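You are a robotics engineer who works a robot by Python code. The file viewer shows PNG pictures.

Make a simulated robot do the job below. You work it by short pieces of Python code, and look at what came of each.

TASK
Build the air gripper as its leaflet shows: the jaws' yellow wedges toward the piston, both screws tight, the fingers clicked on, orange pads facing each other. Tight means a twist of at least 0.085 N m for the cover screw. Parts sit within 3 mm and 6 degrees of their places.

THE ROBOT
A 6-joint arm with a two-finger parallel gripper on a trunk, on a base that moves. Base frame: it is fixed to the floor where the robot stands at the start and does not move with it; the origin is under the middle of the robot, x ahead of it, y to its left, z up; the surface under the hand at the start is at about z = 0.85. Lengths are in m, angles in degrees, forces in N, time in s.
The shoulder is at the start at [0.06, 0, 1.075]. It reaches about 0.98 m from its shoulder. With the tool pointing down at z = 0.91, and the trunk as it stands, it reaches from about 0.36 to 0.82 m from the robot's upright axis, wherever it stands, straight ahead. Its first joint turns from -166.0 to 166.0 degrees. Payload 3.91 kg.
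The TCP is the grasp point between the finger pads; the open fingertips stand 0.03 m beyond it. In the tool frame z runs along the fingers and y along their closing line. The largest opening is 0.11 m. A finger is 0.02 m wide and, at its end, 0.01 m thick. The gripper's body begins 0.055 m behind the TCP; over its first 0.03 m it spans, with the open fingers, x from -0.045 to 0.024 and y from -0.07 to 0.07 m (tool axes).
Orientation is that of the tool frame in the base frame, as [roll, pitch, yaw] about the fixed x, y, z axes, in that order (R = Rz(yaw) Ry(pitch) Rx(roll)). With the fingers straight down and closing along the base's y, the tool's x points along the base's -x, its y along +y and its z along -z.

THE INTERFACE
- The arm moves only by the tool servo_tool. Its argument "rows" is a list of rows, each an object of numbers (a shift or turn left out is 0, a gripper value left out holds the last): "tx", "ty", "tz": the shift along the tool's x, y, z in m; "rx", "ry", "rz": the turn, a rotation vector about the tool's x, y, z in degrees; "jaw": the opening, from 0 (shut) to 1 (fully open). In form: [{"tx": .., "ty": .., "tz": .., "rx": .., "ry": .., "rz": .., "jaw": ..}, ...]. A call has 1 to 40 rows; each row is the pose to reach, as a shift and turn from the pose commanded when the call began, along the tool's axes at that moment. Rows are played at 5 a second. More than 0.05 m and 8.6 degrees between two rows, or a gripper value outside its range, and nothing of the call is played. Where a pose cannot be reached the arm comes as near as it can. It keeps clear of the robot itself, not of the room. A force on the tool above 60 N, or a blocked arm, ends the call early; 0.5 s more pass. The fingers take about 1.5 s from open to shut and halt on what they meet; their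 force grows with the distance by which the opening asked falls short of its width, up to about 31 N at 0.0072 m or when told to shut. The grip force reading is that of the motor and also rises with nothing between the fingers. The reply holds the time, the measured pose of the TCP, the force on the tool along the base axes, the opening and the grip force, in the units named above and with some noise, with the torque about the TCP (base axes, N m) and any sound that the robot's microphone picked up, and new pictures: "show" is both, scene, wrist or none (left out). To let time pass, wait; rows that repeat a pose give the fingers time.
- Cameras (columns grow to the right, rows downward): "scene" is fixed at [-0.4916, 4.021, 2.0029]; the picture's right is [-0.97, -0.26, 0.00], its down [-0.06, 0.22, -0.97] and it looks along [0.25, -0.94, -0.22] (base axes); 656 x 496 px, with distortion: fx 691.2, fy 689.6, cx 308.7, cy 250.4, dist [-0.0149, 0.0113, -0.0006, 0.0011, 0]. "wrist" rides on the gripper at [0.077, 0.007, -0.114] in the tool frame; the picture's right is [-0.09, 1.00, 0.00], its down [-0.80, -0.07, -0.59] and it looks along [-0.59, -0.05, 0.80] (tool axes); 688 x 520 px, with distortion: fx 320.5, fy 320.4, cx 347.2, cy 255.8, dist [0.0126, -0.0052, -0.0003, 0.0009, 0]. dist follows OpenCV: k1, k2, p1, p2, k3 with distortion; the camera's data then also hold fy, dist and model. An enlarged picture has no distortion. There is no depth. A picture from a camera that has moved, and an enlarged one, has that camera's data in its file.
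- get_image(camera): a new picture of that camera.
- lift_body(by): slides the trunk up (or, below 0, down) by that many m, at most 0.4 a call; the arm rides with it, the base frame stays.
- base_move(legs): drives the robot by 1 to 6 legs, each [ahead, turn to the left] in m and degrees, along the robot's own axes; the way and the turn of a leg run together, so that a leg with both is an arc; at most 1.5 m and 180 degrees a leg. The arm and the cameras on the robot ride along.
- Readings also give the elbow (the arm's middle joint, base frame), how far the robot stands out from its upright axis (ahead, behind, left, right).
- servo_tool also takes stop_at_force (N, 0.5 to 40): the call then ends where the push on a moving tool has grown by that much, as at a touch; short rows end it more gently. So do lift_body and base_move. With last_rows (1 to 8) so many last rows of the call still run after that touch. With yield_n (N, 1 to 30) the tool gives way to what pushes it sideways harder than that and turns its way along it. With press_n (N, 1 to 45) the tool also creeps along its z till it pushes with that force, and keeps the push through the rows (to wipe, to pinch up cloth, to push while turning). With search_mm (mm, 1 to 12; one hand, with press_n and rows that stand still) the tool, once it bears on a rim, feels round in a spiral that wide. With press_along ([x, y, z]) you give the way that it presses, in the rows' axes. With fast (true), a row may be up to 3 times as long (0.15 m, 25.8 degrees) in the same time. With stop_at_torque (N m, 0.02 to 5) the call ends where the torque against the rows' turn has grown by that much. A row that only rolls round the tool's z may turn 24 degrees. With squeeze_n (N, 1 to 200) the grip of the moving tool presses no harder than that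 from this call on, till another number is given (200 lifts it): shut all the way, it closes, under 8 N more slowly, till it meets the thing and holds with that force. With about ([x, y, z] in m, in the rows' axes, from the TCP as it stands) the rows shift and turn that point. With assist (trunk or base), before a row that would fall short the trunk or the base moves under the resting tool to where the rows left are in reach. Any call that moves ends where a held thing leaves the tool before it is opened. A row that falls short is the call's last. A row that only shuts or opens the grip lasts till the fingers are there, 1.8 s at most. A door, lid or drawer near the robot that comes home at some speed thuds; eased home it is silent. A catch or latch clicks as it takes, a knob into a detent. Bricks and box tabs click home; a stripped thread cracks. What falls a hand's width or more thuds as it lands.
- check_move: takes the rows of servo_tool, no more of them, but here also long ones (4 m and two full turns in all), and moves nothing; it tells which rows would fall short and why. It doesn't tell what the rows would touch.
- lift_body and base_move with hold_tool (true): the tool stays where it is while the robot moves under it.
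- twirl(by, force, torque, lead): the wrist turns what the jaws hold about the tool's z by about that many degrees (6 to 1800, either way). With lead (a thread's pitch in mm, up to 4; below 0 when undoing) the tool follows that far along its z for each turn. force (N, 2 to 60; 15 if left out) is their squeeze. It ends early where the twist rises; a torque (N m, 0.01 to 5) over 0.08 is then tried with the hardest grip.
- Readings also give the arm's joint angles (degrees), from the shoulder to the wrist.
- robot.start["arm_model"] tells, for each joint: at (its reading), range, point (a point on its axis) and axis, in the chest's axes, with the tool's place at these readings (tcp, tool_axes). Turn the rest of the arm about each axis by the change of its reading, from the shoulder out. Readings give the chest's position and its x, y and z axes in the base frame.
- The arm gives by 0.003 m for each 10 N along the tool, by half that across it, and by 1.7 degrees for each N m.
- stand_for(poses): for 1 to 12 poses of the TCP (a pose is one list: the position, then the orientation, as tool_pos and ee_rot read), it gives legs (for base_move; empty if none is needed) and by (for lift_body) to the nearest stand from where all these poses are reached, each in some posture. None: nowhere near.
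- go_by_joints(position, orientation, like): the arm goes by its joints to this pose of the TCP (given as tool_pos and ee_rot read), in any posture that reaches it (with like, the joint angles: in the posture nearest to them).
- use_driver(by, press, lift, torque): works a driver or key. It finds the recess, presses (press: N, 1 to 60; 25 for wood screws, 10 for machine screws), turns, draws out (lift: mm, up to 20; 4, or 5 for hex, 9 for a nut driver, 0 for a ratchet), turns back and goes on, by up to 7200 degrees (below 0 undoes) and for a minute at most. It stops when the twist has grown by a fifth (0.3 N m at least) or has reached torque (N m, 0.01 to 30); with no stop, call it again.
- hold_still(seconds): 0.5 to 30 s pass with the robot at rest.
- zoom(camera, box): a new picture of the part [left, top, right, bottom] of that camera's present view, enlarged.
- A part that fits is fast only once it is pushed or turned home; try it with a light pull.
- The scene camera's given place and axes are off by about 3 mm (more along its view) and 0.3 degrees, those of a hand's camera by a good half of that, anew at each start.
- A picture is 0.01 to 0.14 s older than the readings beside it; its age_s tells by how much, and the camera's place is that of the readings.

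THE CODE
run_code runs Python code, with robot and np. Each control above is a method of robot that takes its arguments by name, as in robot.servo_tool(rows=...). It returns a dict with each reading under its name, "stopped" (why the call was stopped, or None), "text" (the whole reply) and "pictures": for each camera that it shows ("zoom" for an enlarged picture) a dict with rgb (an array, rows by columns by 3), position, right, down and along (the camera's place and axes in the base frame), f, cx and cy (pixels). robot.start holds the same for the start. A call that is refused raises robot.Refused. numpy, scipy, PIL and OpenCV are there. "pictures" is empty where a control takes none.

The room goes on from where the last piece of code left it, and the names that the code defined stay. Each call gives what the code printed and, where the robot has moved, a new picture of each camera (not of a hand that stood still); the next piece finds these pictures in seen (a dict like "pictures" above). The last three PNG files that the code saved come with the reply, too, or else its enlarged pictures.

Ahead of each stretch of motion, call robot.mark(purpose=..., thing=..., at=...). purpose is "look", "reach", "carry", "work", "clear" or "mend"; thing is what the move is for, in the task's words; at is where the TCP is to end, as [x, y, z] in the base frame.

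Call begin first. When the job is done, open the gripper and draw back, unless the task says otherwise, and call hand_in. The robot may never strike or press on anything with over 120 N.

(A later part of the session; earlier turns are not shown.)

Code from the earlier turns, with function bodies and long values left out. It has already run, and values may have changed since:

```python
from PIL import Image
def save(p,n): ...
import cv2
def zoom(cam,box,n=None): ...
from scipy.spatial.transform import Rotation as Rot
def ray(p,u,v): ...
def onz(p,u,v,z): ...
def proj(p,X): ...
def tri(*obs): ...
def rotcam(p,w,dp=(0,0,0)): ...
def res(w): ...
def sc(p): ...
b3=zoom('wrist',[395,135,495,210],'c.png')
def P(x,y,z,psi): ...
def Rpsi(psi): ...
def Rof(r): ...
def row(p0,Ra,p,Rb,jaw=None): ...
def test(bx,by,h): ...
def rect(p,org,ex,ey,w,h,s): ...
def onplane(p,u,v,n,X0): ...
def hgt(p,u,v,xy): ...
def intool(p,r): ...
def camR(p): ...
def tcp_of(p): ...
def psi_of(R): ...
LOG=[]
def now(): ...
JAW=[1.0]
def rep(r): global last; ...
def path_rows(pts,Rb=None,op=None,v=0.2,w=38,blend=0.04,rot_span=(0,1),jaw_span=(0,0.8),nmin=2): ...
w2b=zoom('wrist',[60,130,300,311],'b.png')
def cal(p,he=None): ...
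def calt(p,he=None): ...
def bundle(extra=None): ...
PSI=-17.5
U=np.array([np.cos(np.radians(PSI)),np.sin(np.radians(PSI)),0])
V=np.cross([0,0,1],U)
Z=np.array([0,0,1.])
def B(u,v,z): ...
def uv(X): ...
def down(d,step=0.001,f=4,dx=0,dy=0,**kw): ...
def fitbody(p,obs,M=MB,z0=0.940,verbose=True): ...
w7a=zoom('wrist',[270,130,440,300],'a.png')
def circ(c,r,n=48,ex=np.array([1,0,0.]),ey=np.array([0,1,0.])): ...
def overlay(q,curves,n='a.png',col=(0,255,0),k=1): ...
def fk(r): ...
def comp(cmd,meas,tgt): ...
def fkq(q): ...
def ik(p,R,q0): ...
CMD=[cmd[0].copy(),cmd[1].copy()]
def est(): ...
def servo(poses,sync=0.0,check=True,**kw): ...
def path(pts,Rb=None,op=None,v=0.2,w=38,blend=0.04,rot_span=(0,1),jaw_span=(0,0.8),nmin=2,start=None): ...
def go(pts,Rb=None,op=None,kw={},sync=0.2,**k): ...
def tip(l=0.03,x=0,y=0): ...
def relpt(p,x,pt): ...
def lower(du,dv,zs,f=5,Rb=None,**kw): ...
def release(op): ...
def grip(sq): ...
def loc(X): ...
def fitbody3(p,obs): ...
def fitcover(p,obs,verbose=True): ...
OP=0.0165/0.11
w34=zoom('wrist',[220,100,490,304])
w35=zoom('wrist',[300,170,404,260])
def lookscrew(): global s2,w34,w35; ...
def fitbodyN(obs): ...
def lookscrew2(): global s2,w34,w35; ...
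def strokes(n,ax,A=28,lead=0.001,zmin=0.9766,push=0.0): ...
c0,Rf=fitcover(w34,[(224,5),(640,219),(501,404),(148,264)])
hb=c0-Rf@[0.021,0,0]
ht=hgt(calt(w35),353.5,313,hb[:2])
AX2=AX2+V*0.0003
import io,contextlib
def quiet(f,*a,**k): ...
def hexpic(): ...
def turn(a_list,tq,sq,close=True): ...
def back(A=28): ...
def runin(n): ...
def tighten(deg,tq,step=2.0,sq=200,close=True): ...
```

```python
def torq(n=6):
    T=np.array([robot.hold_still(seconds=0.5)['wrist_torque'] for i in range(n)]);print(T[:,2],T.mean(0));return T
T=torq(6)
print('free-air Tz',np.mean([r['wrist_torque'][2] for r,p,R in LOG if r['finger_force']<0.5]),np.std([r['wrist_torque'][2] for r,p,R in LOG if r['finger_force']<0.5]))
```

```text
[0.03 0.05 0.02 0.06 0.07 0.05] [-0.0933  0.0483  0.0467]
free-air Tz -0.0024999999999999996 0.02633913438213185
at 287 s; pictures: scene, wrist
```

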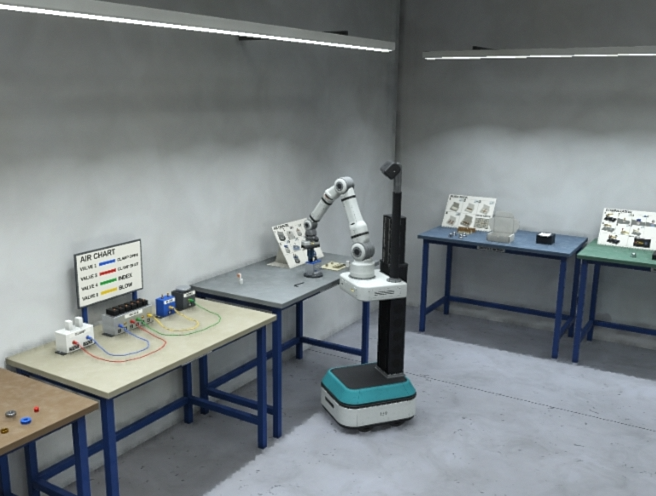

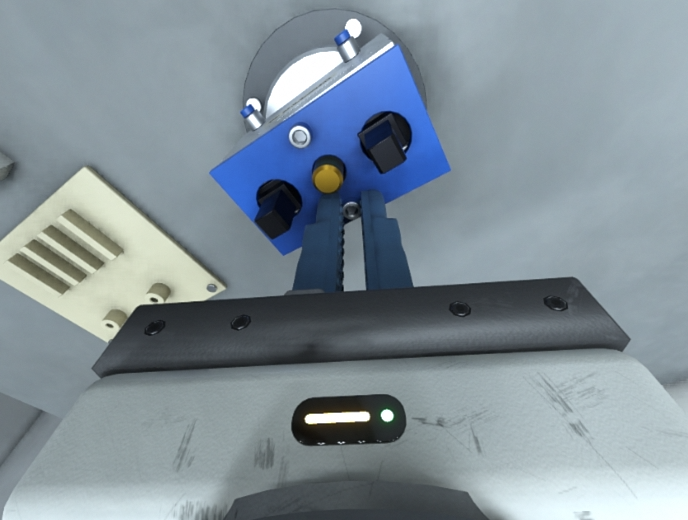

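```python
g=np.r_[(AX2-V*0.0003)[:2],0.9764]
servo([(CMD[0],CMD[1],OP),(g,Rpsi(PSI-20),OP),(g,Rpsi(PSI+3.5),OP),(g,Rpsi(PSI+27),OP)],check=False)
r=tighten(54,0.13,step=9)
lookscrew2();Image.open('h.png').save('b.png')
```

```text
t 288.9 tcp [ 0.5717 -0.0996  0.9758] read [0.5713, -0.0999, 0.9765] psi 9.72 tilt [ 0.02 -0.16] F [-0.4, 0.0, -0.2] T [-0.02, 0.0, 0.01] open 0.0165 grip 0.1 stopped None
  | joints allow a turn about the tool's z of: [200.0, -130.0]
   err mm [-0.1  0.2 -0.1] deg [-0.14 -0.02  0.21]
t 291.6 tcp [ 0.57   -0.0995  0.979 ] read [0.5699, -0.0999, 0.9769] psi -28.76 tilt [-0.02 -0.11] F [0.2, -0.9, 0.7] T [0.01, -0.02, -0.07] open 0.0079 grip 31.5 stopped stopped in row 7: the torque grew by the amount asked; the commanded pose is now the measured one
  | joints allow a turn about the tool's z of: [170.0, -170.0]
  | stopped in row 7: the torque grew by the amount asked; the commanded pose is now the measured one
theta -11.271406800911763
[20.552   0.1651  0.9479]
at 292 s; pictures: scene, wrist, a.png, c.png, b.png
```

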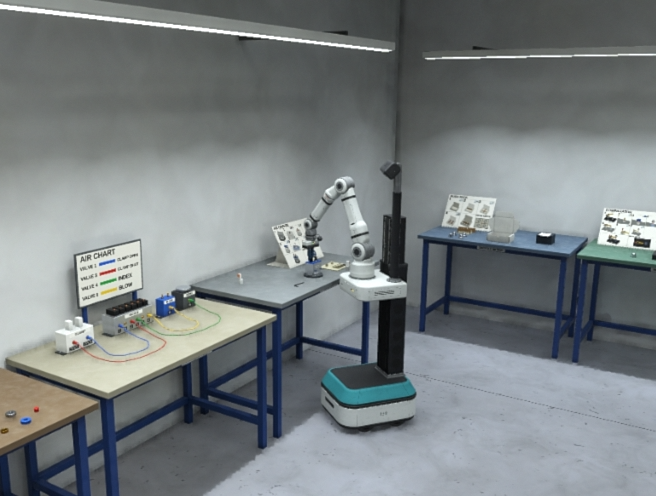

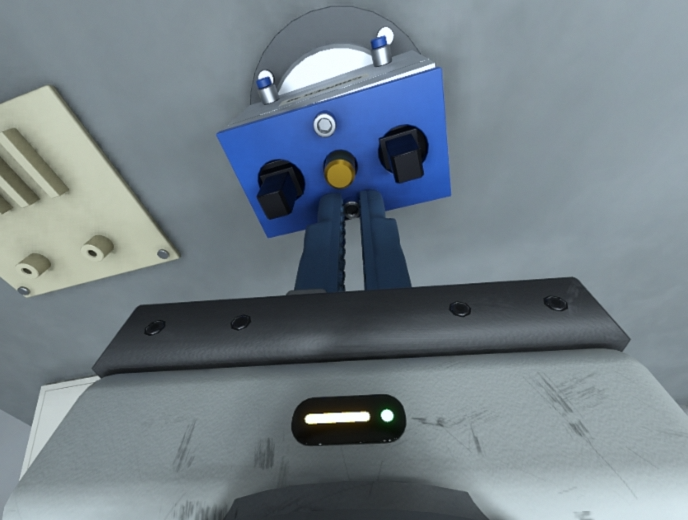

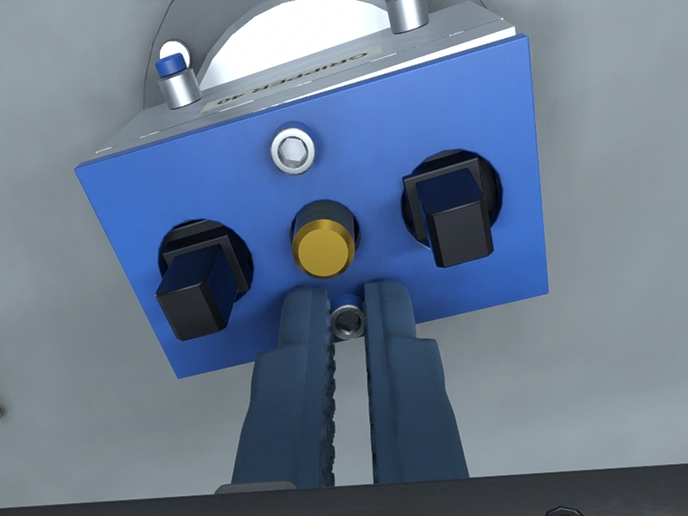

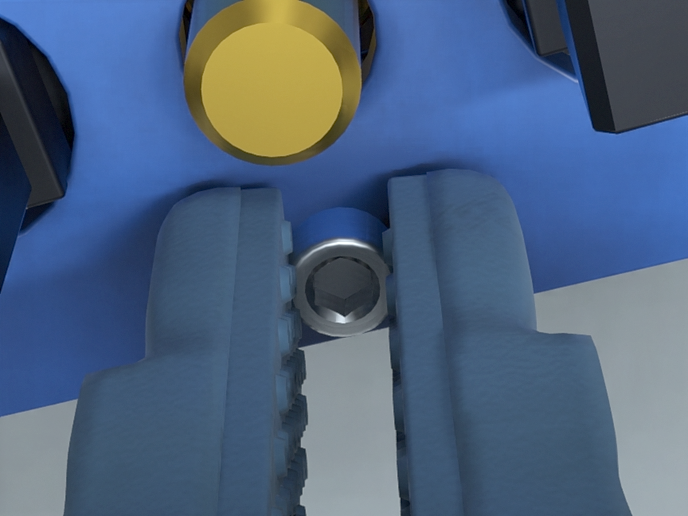

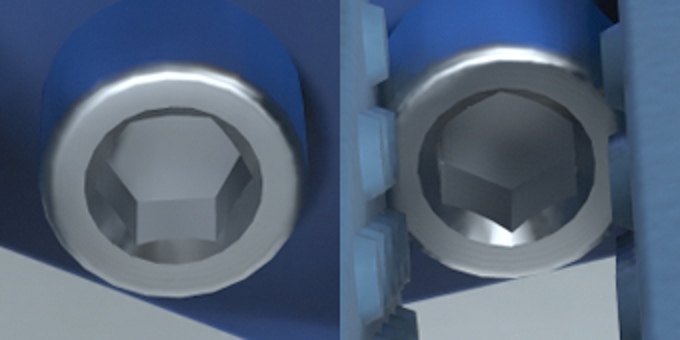

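```python
def finish(deg,step=8,close=False):
    n=int(round(deg/step));rows=([{'jaw':0.0}] if close else [])+[{'rz':step*k,'jaw':0.0} for k in range(1,n+1)]
    a=hexpic();r=robot.servo_tool(rows=rows,squeeze_n=200);rep(r);JAW[0]=0
    CMD[1]=CMD[1]@Rot.from_euler('z',step*n,degrees=True).as_matrix()
    print('theta',psi_of(est()[1])-PSI);b=hexpic()
    release(0.0165)
    Image.fromarray(np.hstack([a,b,hexpic()])).resize((1020,340),Image.BICUBIC).save('h.png')
finish(16)
```

```text
t 292.3 tcp [ 0.5704 -0.1008  0.9776] read [0.5698, -0.1002, 0.9769] psi -44.62 tilt [-0.13 -0.16] F [-2.3, -1.2, 0.7] T [-0.08, 0.03, 0.15] open 0.0083 grip 31.1 stopped None
  | joints allow a turn about the tool's z of: [150.0, -190.0]
theta -27.110520968421213
t 293.1 tcp [ 0.5704 -0.1003  0.9786] read [0.5716, -0.1006, 0.978] psi -44.71 tilt [-0.19 -0.12] F [0.2, 0.0, 0.3] T [-0.01, 0.0, 0.01] open 0.016 grip 0.0 stopped None
  | mean force: [-0.76, -0.56, 0.17]
  | joints allow a turn about the tool's z of: [150.0, -190.0]
   err mm [ 0.8 -0.7  0.6] deg [-0.04  0.19  0.07]
at 293 s; pictures: scene, wrist, h.png
```

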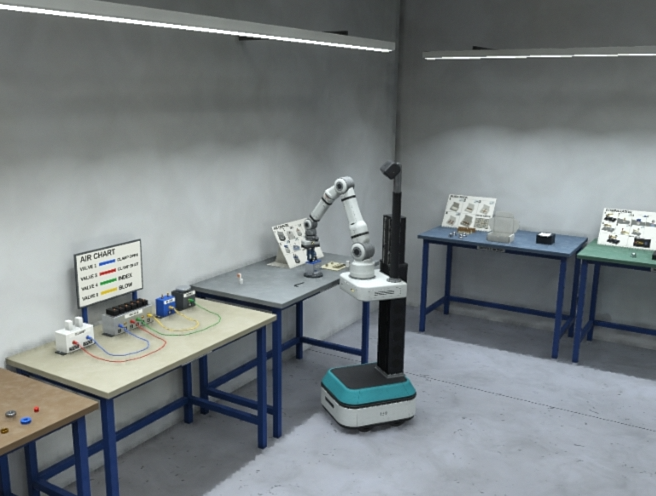

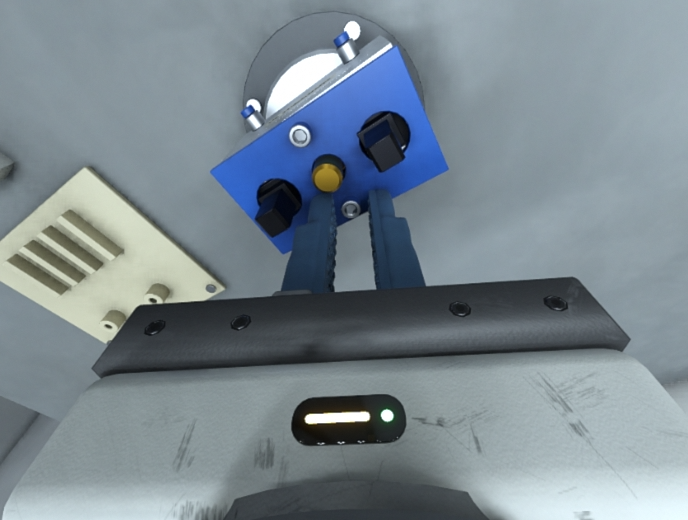

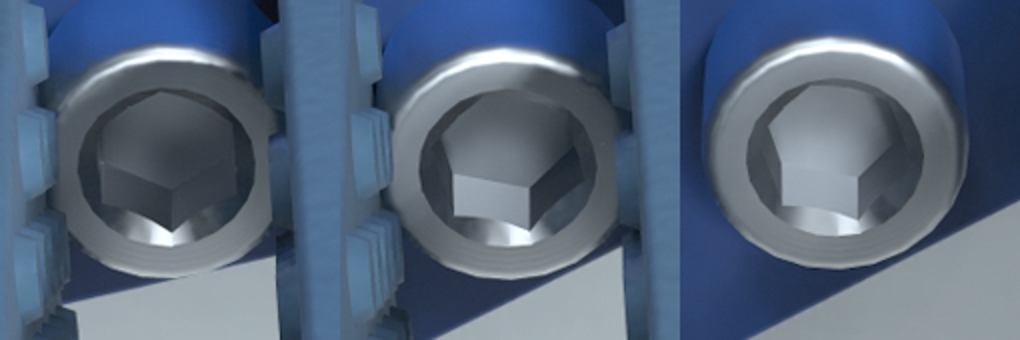

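```python
robot.mark(purpose='reach',thing='cover screw',at=list(B(-21.4,0.4,0.9768)))
go([np.r_[CMD[0][:2],1.008],B(-24,0.4,1.008),B(-23,0.4,0.982),B(-21.4,0.4,0.9768)],PSI+27,blend=0.012,v=0.09,rot_span=(0.1,0.95))
lookscrew()
```

```text
t 295.6 tcp [ 0.5319 -0.0865  0.9774] read [0.5312, -0.0877, 0.9754] psi 9.34 tilt [-0.02 -0.27] F [-0.6, 0.4, -0.2] T [0.04, 0.01, -0.03] open 0.016 grip 0.3 stopped None
  | joints allow a turn about the tool's z of: [200.0, -130.0]
   err mm [ 1.3 -0.2 -0.1] deg [-0.25  0.03 -0.14]
[-20.1047   0.4196   0.9467]
at 296 s; pictures: scene, wrist, a.png, c.png, b.png
```

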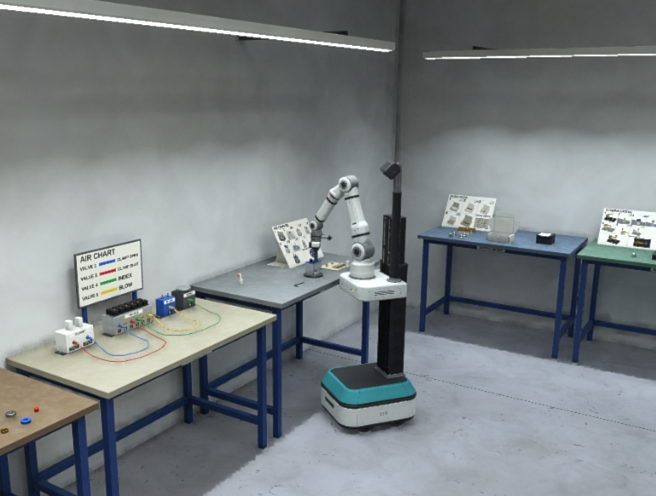

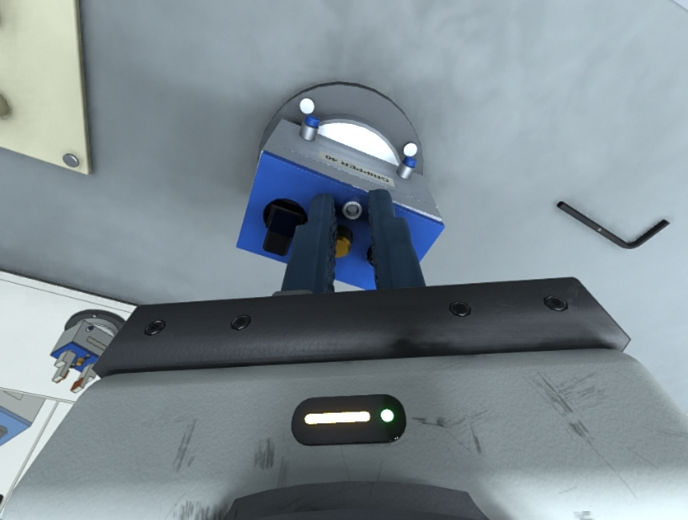

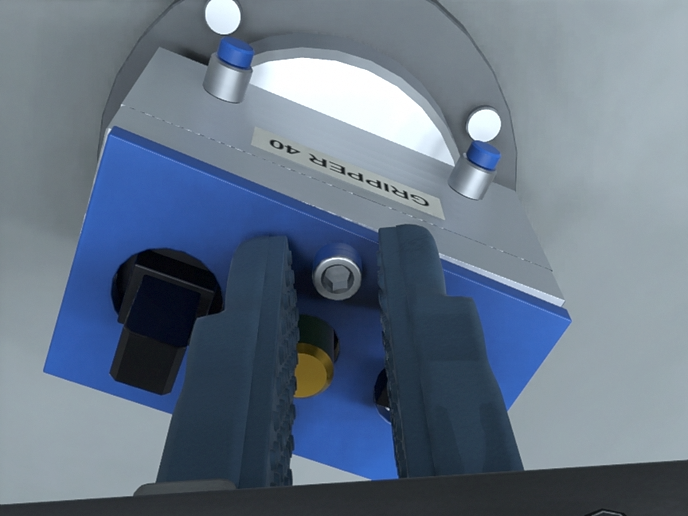

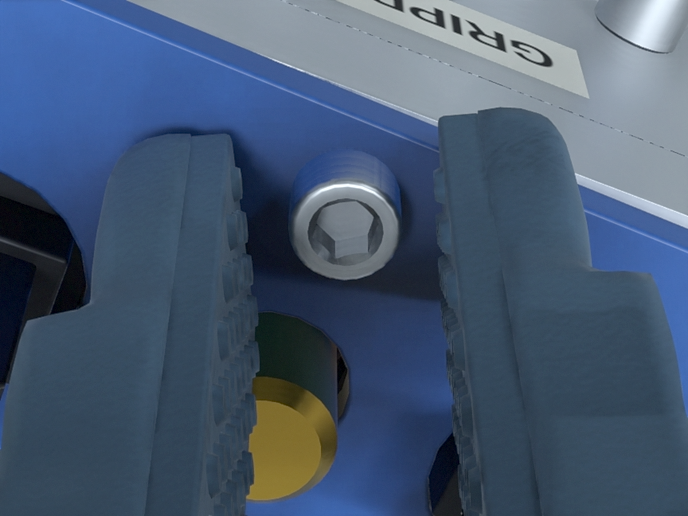

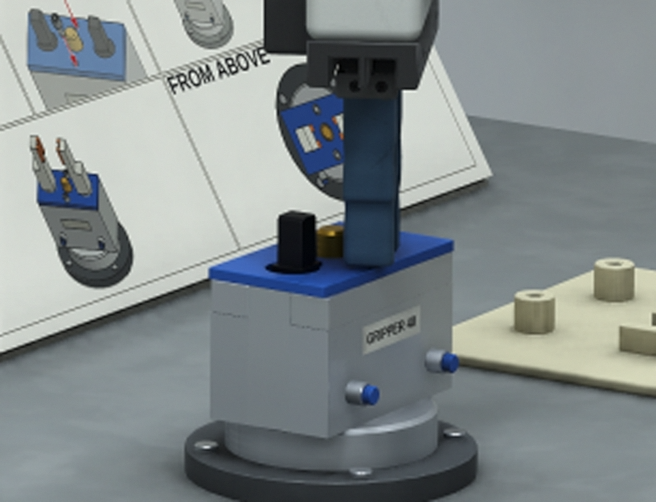

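```python
robot.mark(purpose='work',thing='cover screw',at=list(B(-21.9,0.3,0.9765)))
AX=B(-21.9,0.3,0.9765)
def hardstroke(ax,first=[]):
    a=hexpic()
    r=servo(first+[(ax,Rpsi(PSI+27),0.0)]+[(ax,Rpsi(PSI+27-9*k),0.0) for k in range(1,7)],check=False,squeeze_n=200)
    Image.fromarray(np.hstack([a,hexpic()])).resize((680,340),Image.BICUBIC).save('h.png');return r
r=hardstroke(AX,[(AX,Rpsi(PSI+27),OP)])
```

```text
t 298.0 tcp [ 0.5311 -0.0863  0.9764] read [0.531, -0.0867, 0.9758] psi -44.68 tilt [-0.21  0.08] F [-3.0, -0.4, -0.4] T [-0.01, 0.03, 0.03] open 0.0089 grip 31.0 stopped None
  | joints allow a turn about the tool's z of: [150.0, -190.0]
   err mm [ 0.9  0.1 -0.3] deg [ 0.03  0.21 -0.22]
at 298 s; pictures: scene, wrist, h.png
```

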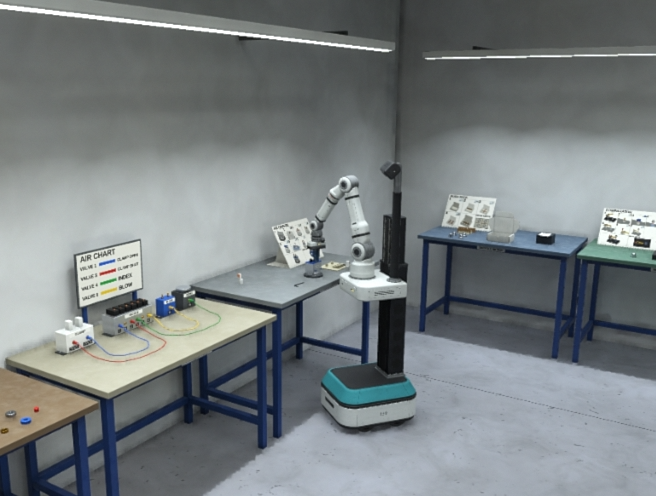

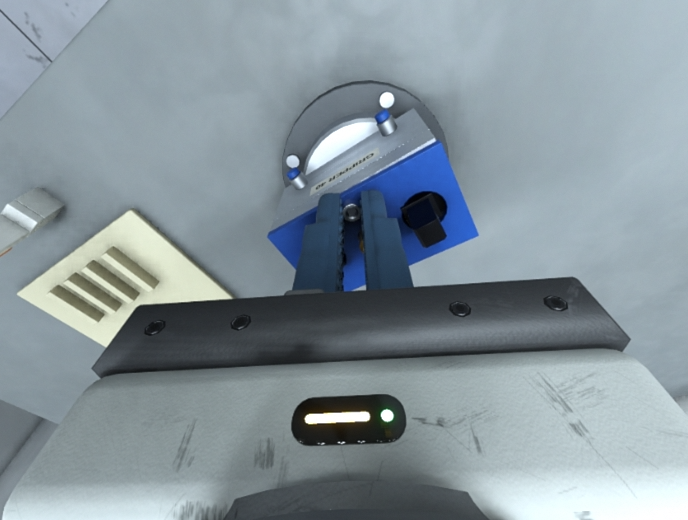

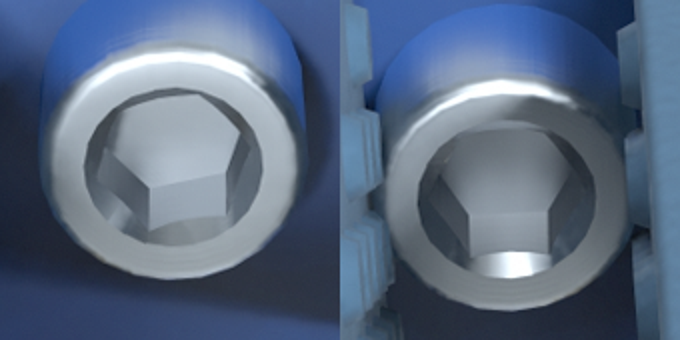

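```python
AX=B(-21.6,0.4,0.9764)
def halfstrokes(ax):
    quiet(servo,[(CMD[0],CMD[1],OP),(ax,Rpsi(PSI-20),OP),(ax,Rpsi(PSI+3.5),OP),(ax,Rpsi(PSI+27),OP)],check=False)
    a=hexpic()
    r1=servo([(ax,Rpsi(PSI+27),0.0)]+[(ax,Rpsi(PSI+27-9*k),0.0) for k in range(1,4)],check=False,squeeze_n=200);b=hexpic()
    r2=servo([(ax,Rpsi(PSI+27-9*k),0.0) for k in range(4,7)],check=False,squeeze_n=200)
    Image.fromarray(np.hstack([a,b,hexpic()])).resize((1020,340),Image.BICUBIC).save('h.png');return r1,r2
r1,r2=halfstrokes(AX)
```

```text
t 301.5 tcp [ 0.5313 -0.089   0.9759] read [0.5309, -0.0868, 0.9763] psi -17.58 tilt [-0.19 -0.01] F [-0.2, 0.3, 0.6] T [0.03, -0.01, 0.04] open 0.0083 grip 31.4 stopped None
  | joints allow a turn about the tool's z of: [180.0, -160.0]
   err mm [ 1.  -0.8 -0.1] deg [ 0.    0.16 -0.09]
t 302.4 tcp [ 0.5304 -0.0881  0.977 ] read [0.5304, -0.087, 0.9763] psi -44.58 tilt [-0.24 -0.22] F [-0.5, -3.9, 1.1] T [-0.06, 0.04, 0.06] open 0.0089 grip 30.6 stopped None
  | joints allow a turn about the tool's z of: [150.0, -190.0]
   err mm [ 0.6 -0.7  0.3] deg [-0.2   0.2  -0.05]
at 302 s; pictures: scene, wrist, h.png
```

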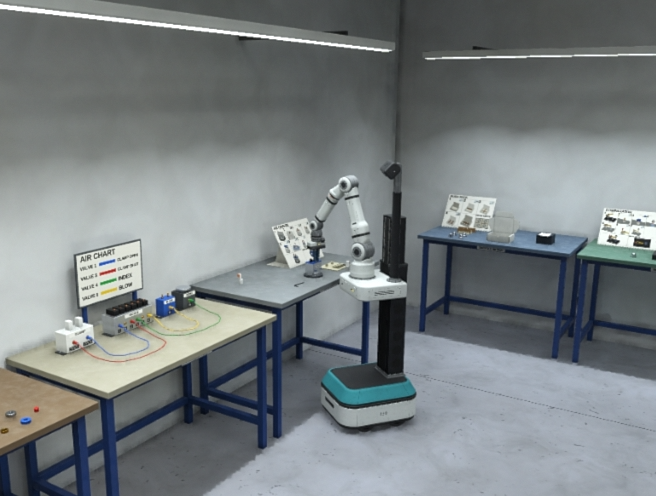

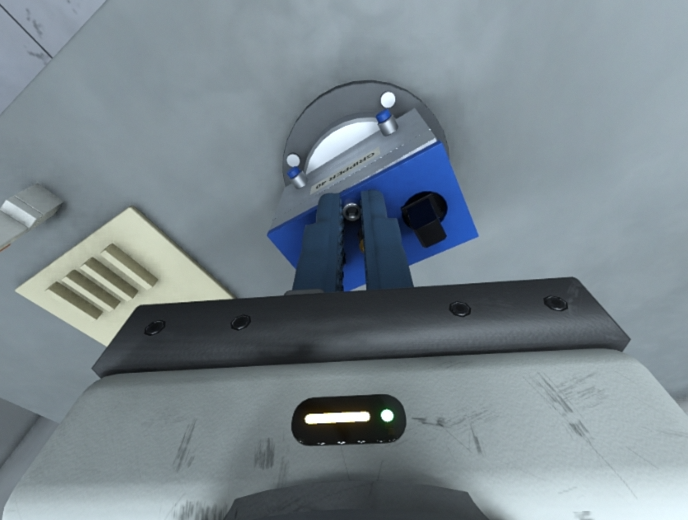

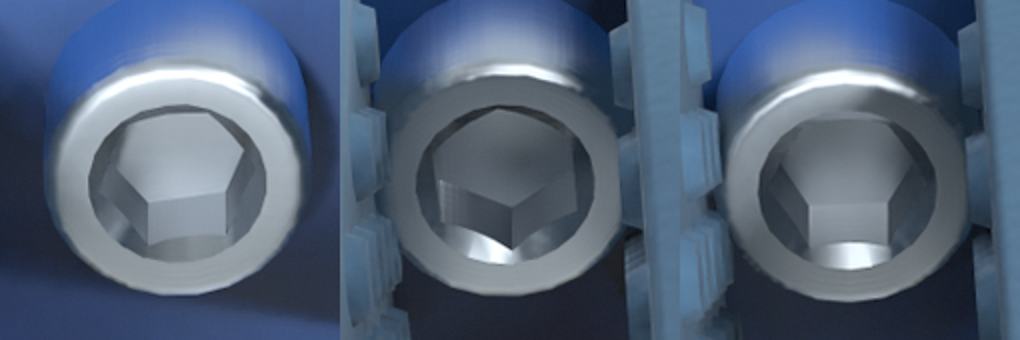

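```python
AX=B(-21.4,0.0,0.9765)
quiet(servo,[(CMD[0],CMD[1],OP),(AX,Rpsi(PSI-20),OP),(AX,Rpsi(PSI+3.5),OP),(AX,Rpsi(PSI+27),OP)],check=False)
r=tighten(45,0.12,step=9)
lookscrew();Image.open('h.png').save('b.png')
```

```text
t 306.8 tcp [ 0.5318 -0.0893  0.9764] read [0.5314, -0.089, 0.9758] psi -34.15 tilt [-0.03 -0.04] F [-0.1, -0.5, 0.7] T [0.01, 0.03, 0.0] open 0.0089 grip 31.0 stopped stopped in row 6: the torque grew by the amount asked; the commanded pose is now the measured one
  | joints allow a turn about the tool's z of: [160.0, -180.0]
  | stopped in row 6: the torque grew by the amount asked; the commanded pose is now the measured one
theta -16.66852057071172
[-19.6756  -1.0351   0.9461]
at 307 s; pictures: scene, wrist, a.png, c.png, b.png
```

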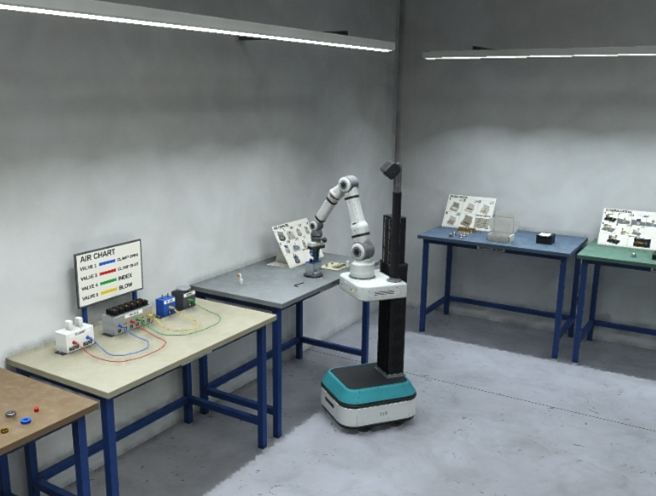

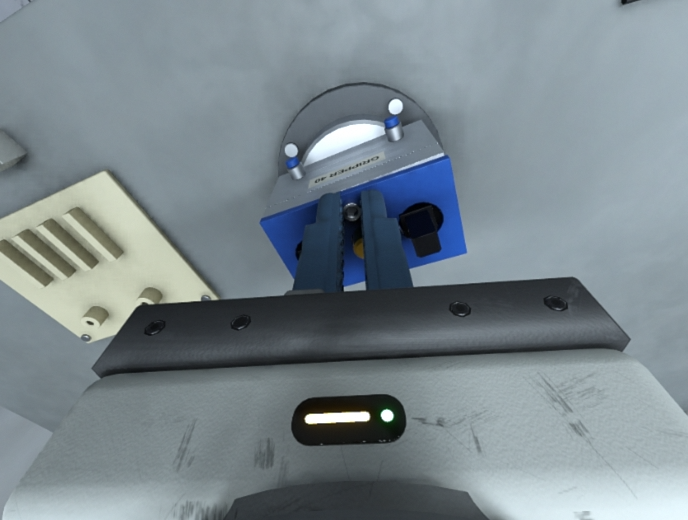

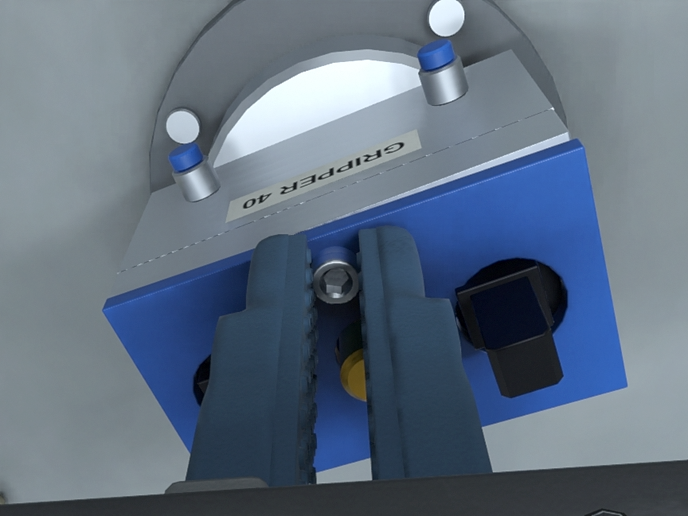

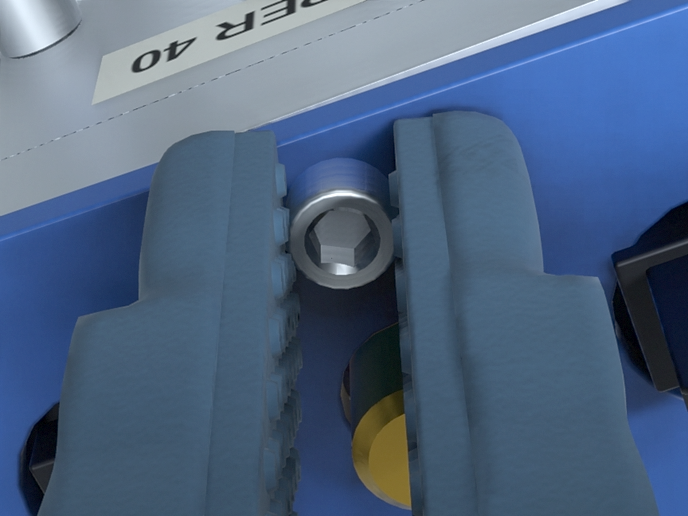

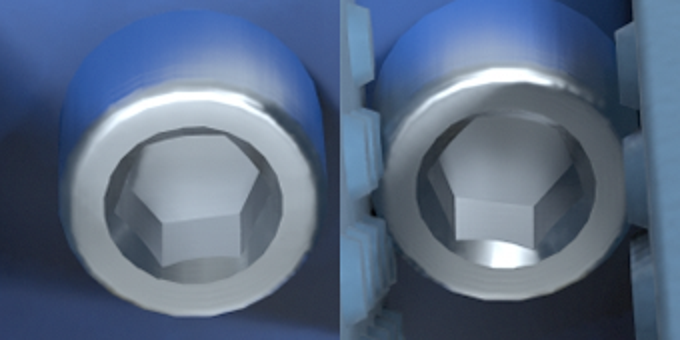

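```python
AX=B(-21.2,-0.2,0.9772)
quiet(servo,[(CMD[0],CMD[1],OP),(AX,Rpsi(PSI-9),OP)],check=False)
r=servo([(AX,Rpsi(PSI+a),OP) for a in (0,9,18,27)],check=False,stop_at_torque=0.025)
if r['stopped']: CMD[0],CMD[1]=est()
else:
    a=hexpic()
    r=servo([(AX,Rpsi(PSI+27),0.0)]+[(AX,Rpsi(PSI+k),0.0) for k in (9,-9,-27)],check=False,squeeze_n=200)
    Image.fromarray(np.hstack([a,hexpic()])).resize((680,340),Image.BICUBIC).save('h.png')
```

```text
t 309.0 tcp [ 0.5296 -0.0865  0.9764] read [0.5308, -0.0865, 0.9771] psi 9.73 tilt [ 0.01 -0.06] F [0.2, -0.3, 0.9] T [0.0, -0.02, 0.02] open 0.0168 grip 0.1 stopped None
  | joints allow a turn about the tool's z of: [200.0, -130.0]
   err mm [-0.1  1.  -0.3] deg [-0.05  0.02  0.22]
t 310.4 tcp [ 0.5295 -0.0863  0.9767] read [0.5305, -0.0866, 0.977] psi -44.39 tilt [-0.15  0.08] F [1.1, 1.0, 0.0] T [0.03, 0.01, 0.12] open 0.0088 grip 30.9 stopped None
  | joints allow a turn about the tool's z of: [150.0, -190.0]
   err mm [-0.4  0.9 -0.3] deg [0.05 0.15 0.1 ]
at 310 s; pictures: scene, wrist, h.png
```

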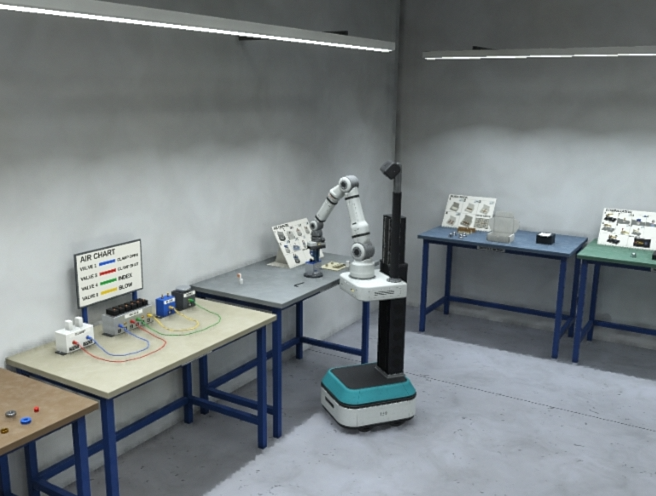

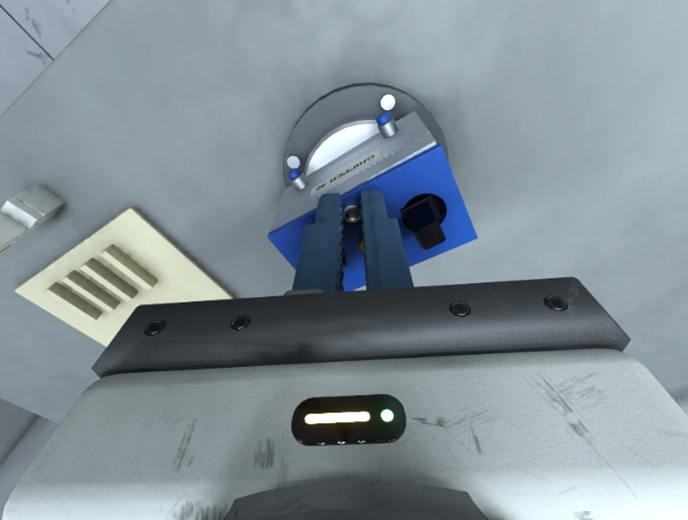

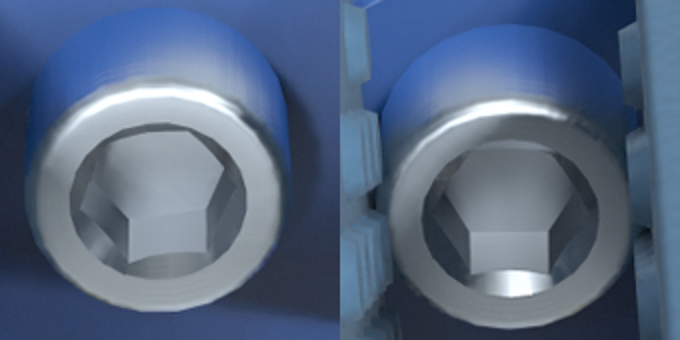

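```python
robot.mark(purpose='clear',thing='cover screw',at=list(B(-21,0,1.02)))
release(0.0165)
a=tri((cal(b3),186,192),(cal(w2b),257,156));b=tri((cal(b3),231,195),(cal(w2b),304,147));c_=tri((cal(b3),207,298),(cal(w2b),364,251));d=tri((cal(b3),163,295),(cal(w2b),316,260))
print(a,b,c_,d)
e=tri((cal(b3),257,143),(cal(w2b),432,69));f=tri((cal(b3),232,242),(cal(w2b),475,166));print(e,f)
g1_=onz(cal(b3),132,85,0.85);g2_=onz(cal(b3),228,93,0.85);print(g1_,g2_,onz(cal(w2b),477,25,0.85),onz(cal(w2b),514,113,0.85))
print(np.degrees(np.arctan2(*(c_[0]+d[0]-a[0]-b[0])[1::-1])))
print('finger2 base',onz(cal(w7a),245,406,0.85),onz(cal(w7a),318,416,0.85))
```

```text
t 311.2 tcp [ 0.5296 -0.0863  0.9764] read [0.5305, -0.0866, 0.9768] psi -44.41 tilt [-0.13  0.05] F [-0.1, 0.7, -0.5] T [0.0, 0.03, -0.02] open 0.0166 grip 0.0 stopped None
  | mean force: [0.25, -0.17, 0.06]
  | joints allow a turn about the tool's z of: [150.0, -190.0]
   err mm [-0.5  1.  -0.6] deg [-0.01  0.13  0.09]
(array([ 0.3581, -0.2941,  0.9088]), [0.5, 0.5]) (array([ 0.3597, -0.2856,  0.9086]), [0.32, 0.32]) (array([ 0.3798, -0.2891,  0.9089]), [0.35, 0.35]) (array([ 0.3779, -0.2978,  0.9098]), [0.49, 0.49])
(array([ 0.3617, -0.274 ,  0.8773]), [0.34, 0.34]) (array([ 0.3818, -0.2778,  0.8778]), [0.35, 0.35])
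[ 0.3574 -0.2945  0.85  ] [ 0.3609 -0.2744  0.85  ] [ 0.3612 -0.2731  0.85  ] [ 0.3812 -0.2768  0.85  ]
-10.118208575741454
finger2 base [0.9127 0.2069 0.85  ] [0.9239 0.2246 0.85  ]
at 311 s; pictures: scene, wrist
```

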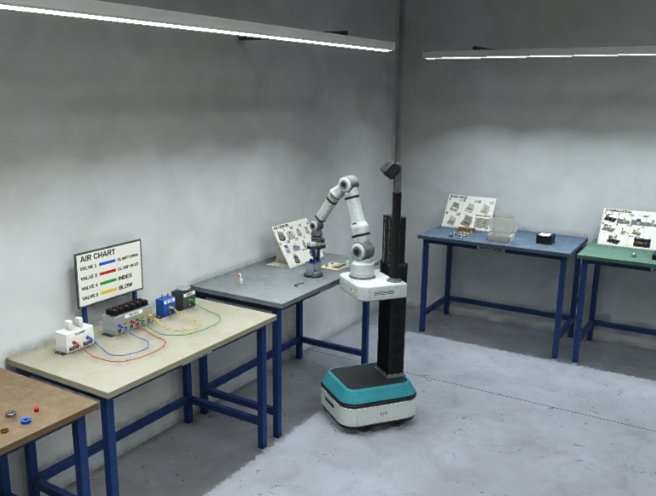

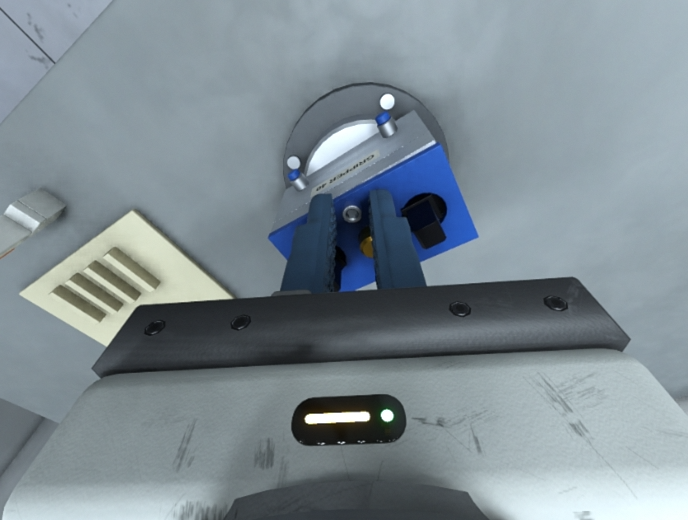

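```python
F1=np.array([0.3695,-0.2858,0.85]);PF1=-100.2
robot.mark(purpose='reach',thing='finger',at=[F1[0],F1[1],0.895])
go([np.r_[CMD[0][:2]-0.002*U[:2],1.03],[F1[0],F1[1],1.02],[F1[0],F1[1],0.952]],PF1,op=0.036,blend=0.03,jaw_span=(0.3,0.9),rot_span=(0.13,0.95),w=42)
w42=zoom('wrist',[275,110,435,260]);overlay(w42,[],'a.png',k=1.0)
s2=zoom('scene',[306,256,320,266]);Image.fromarray(s2['rgb'][170:340,190:470]).resize((1120,680),Image.BICUBIC).save('b.png')
```

```text
t 314.2 tcp [ 0.3685 -0.2848  0.9512] read [0.3689, -0.2854, 0.9493] psi -100.15 tilt [0.16 0.27] F [-0.2, -0.4, -0.2] T [0.0, 0.0, -0.03] open 0.0368 grip 0.0 stopped None
  | joints allow a turn about the tool's z of: [130.0, -200.0]
   err mm [-1.1  0.7 -1.7] deg [ 0.27 -0.16  0.07]
at 314 s; pictures: scene, wrist, a.png, b.png
```

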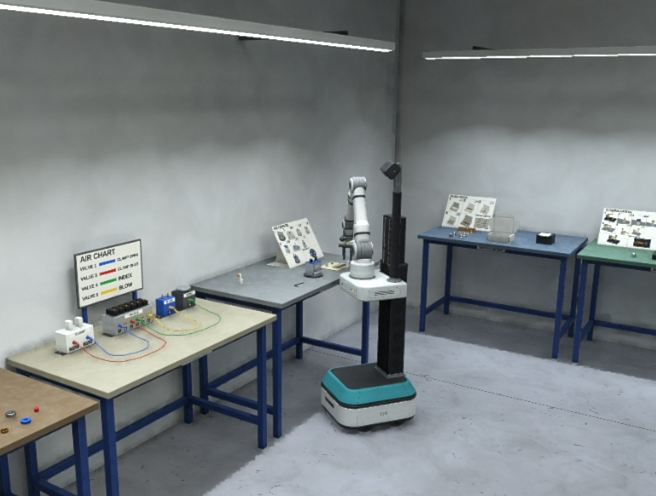

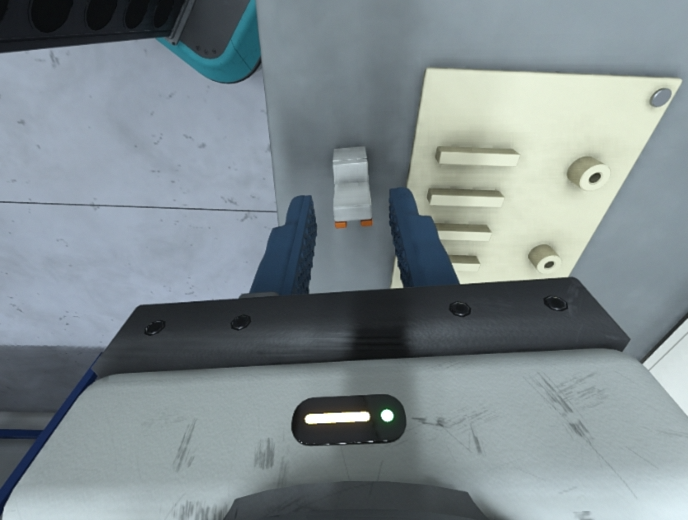

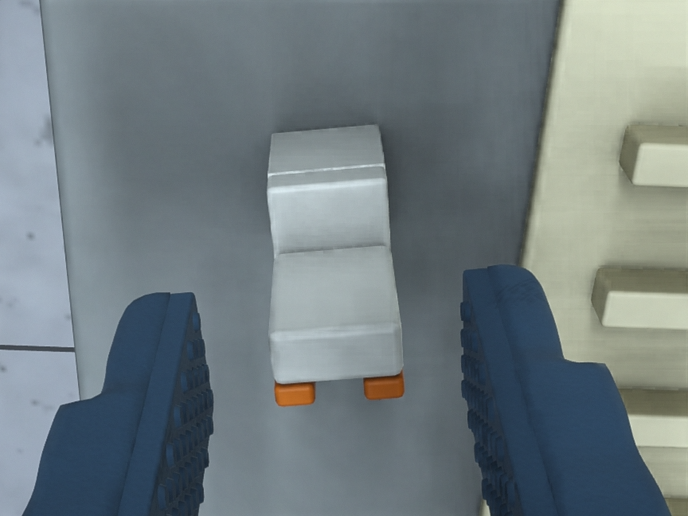

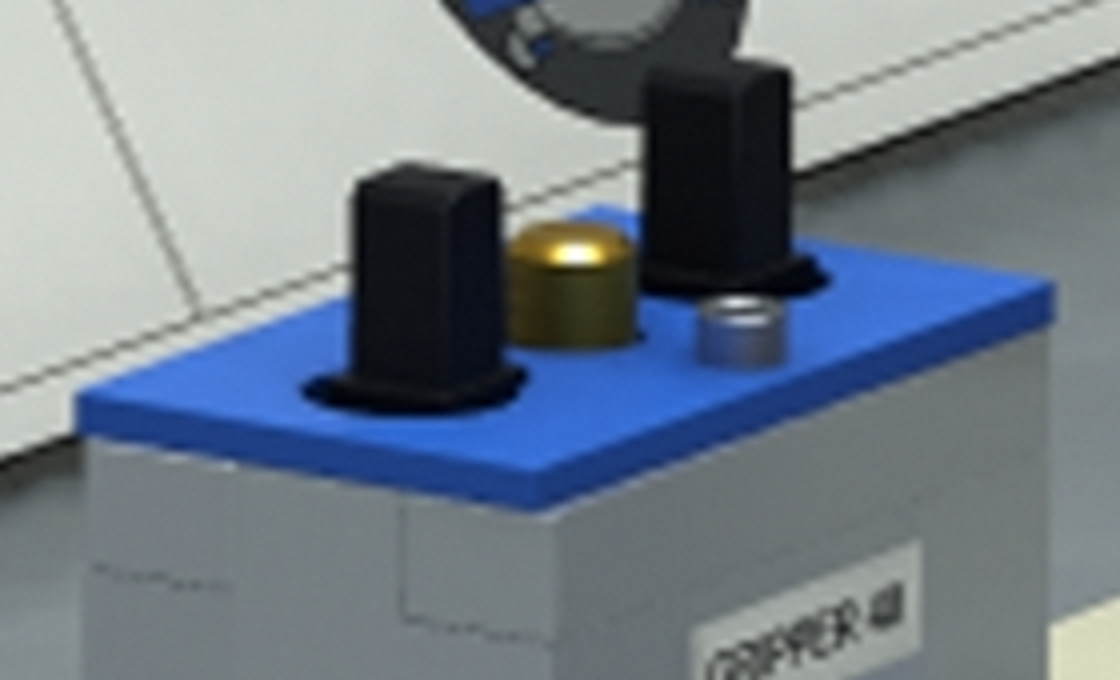

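```python
q=cal(w42);a,b=onz(q,271,134,0.85),onz(q,378,124,0.85);e=(b-a)/np.linalg.norm(b-a);n=np.cross(e,Z)
print(a,b,np.linalg.norm(b-a),np.degrees(np.arctan2(n[1],n[0])),(a+b)/2+n*0.0105)
a2,b2_=onz(q,274,383,0.909),onz(q,403,373,0.909);print((a2+b2_)/2-n*0.0105,np.linalg.norm(a2-b2_))
go([[F1[0],F1[1],0.925],[F1[0],F1[1],0.895]],PF1,op=0.031,v=0.08)
d=Rpsi(PF1).T@(tip()-F1);print(d)
if abs(d[1])<0.002 and abs(d[0])<0.002: grip(200)
w43=zoom('wrist',[275,130,435,300]);overlay(w43,[],'a.png',k=1.0)
```

```text
[ 0.3596 -0.2748  0.85  ] [ 0.3801 -0.2783  0.85  ] 0.02080289200318784 -99.87242166248768 [ 0.3681 -0.2869  0.85  ]
[ 0.3679 -0.2874  0.909 ] 0.02095969287858357
t 315.6 tcp [ 0.3694 -0.2849  0.8947] read [0.3694, -0.285, 0.8931] psi -100.14 tilt [0.09 0.35] F [-0.5, -0.8, -0.6] T [0.01, 0.0, 0.0] open 0.0307 grip 0.2 stopped None
  | joints allow a turn about the tool's z of: [130.0, -200.0]
   err mm [-0.5  0.5 -0.8] deg [ 0.36 -0.12  0.07]
[ 0.0006 -0.0006 -0.0142]
t 316.1 tcp [ 0.3693 -0.2848  0.8945] read [0.3693, -0.285, 0.8929] psi -100.14 tilt [0.1  0.35] F [-0.8, -0.2, 0.1] T [0.01, -0.01, -0.01] open 0.0208 grip 31.5 stopped None
  | mean force: [-0.3, -0.32, 0.06]
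  | joints allow a turn about the tool's z of: [130.0, -200.0]
   err mm [-0.7  0.3 -0.7] deg [ 0.31 -0.11  0.06]
at 316 s; pictures: scene, wrist, a.png
```

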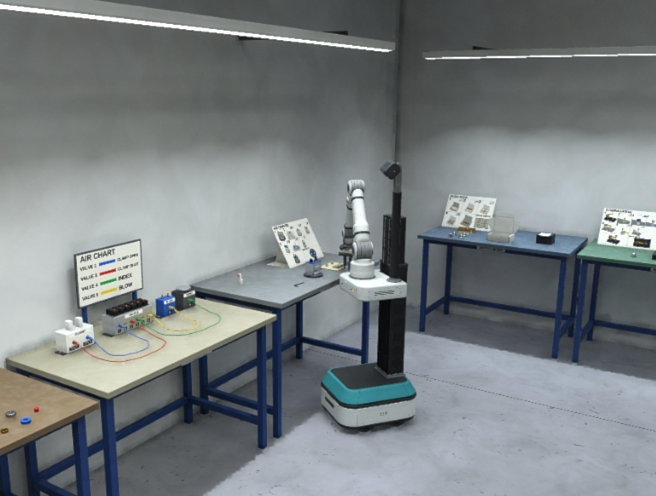

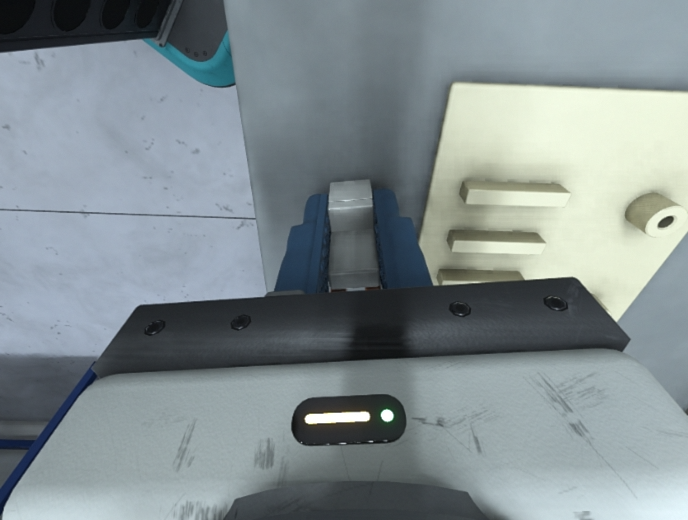

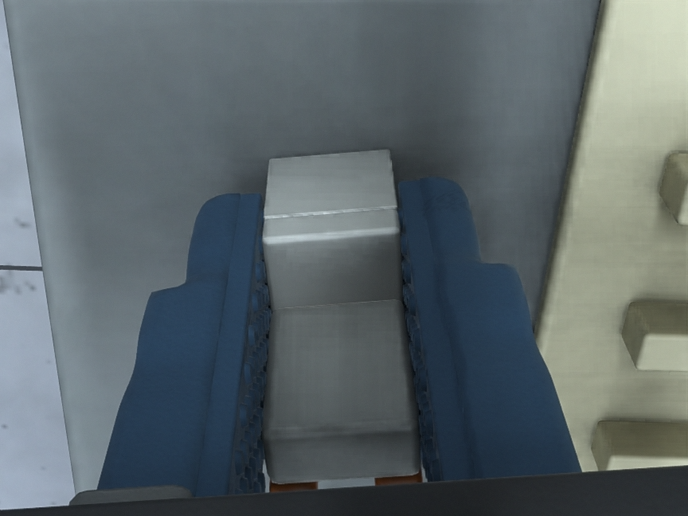

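```python
q=calt(w43);fb=np.array([onz(q,269,159,0.0448),onz(q,390,149.5,0.0448)]);ft=np.array([onz(q,269,484,-0.0147),onz(q,421,474,-0.0147)]);print(fb*1000,ft*1000)
fc=fb.mean(0)-[0.0103,0,0];print(fc*1000)
robot.mark(purpose='carry',thing='finger',at=list(B(0,30.5,0.992)))
vt=29.3-fc[0]*1000
go([[F1[0],F1[1],1.055],B(0,vt,1.055),B(0,vt,1.02)],PSI-90,blend=0.045,rot_span=(0.1,0.9))
w44=zoom('wrist',[275,110,435,300]);overlay(w44,[],'a.png',k=1.3)
s2=zoom('scene',[306,254,320,264],'b.png')
```

```text
[[  8.6719 -10.5803  44.8   ]
 [  8.5815  10.3724  44.8   ]] [[-12.8531 -10.6552 -14.7   ]
 [-12.847   10.1549 -14.7   ]]
[-1.6733 -0.104  44.8   ]
t 319.6 tcp [ 0.5615 -0.0618  1.0212] read [0.5608, -0.0622, 1.0198] psi -107.66 tilt [ 0.15 -0.11] F [-0.6, -0.2, 0.6] T [-0.02, -0.02, -0.01] open 0.0207 grip 30.8 stopped None
  | joints allow a turn about the tool's z of: [80.0, -260.0]
   err mm [1.1 2.  0.6] deg [-0.12 -0.15 -0.14]
at 320 s; pictures: scene, wrist, a.png, b.png
```

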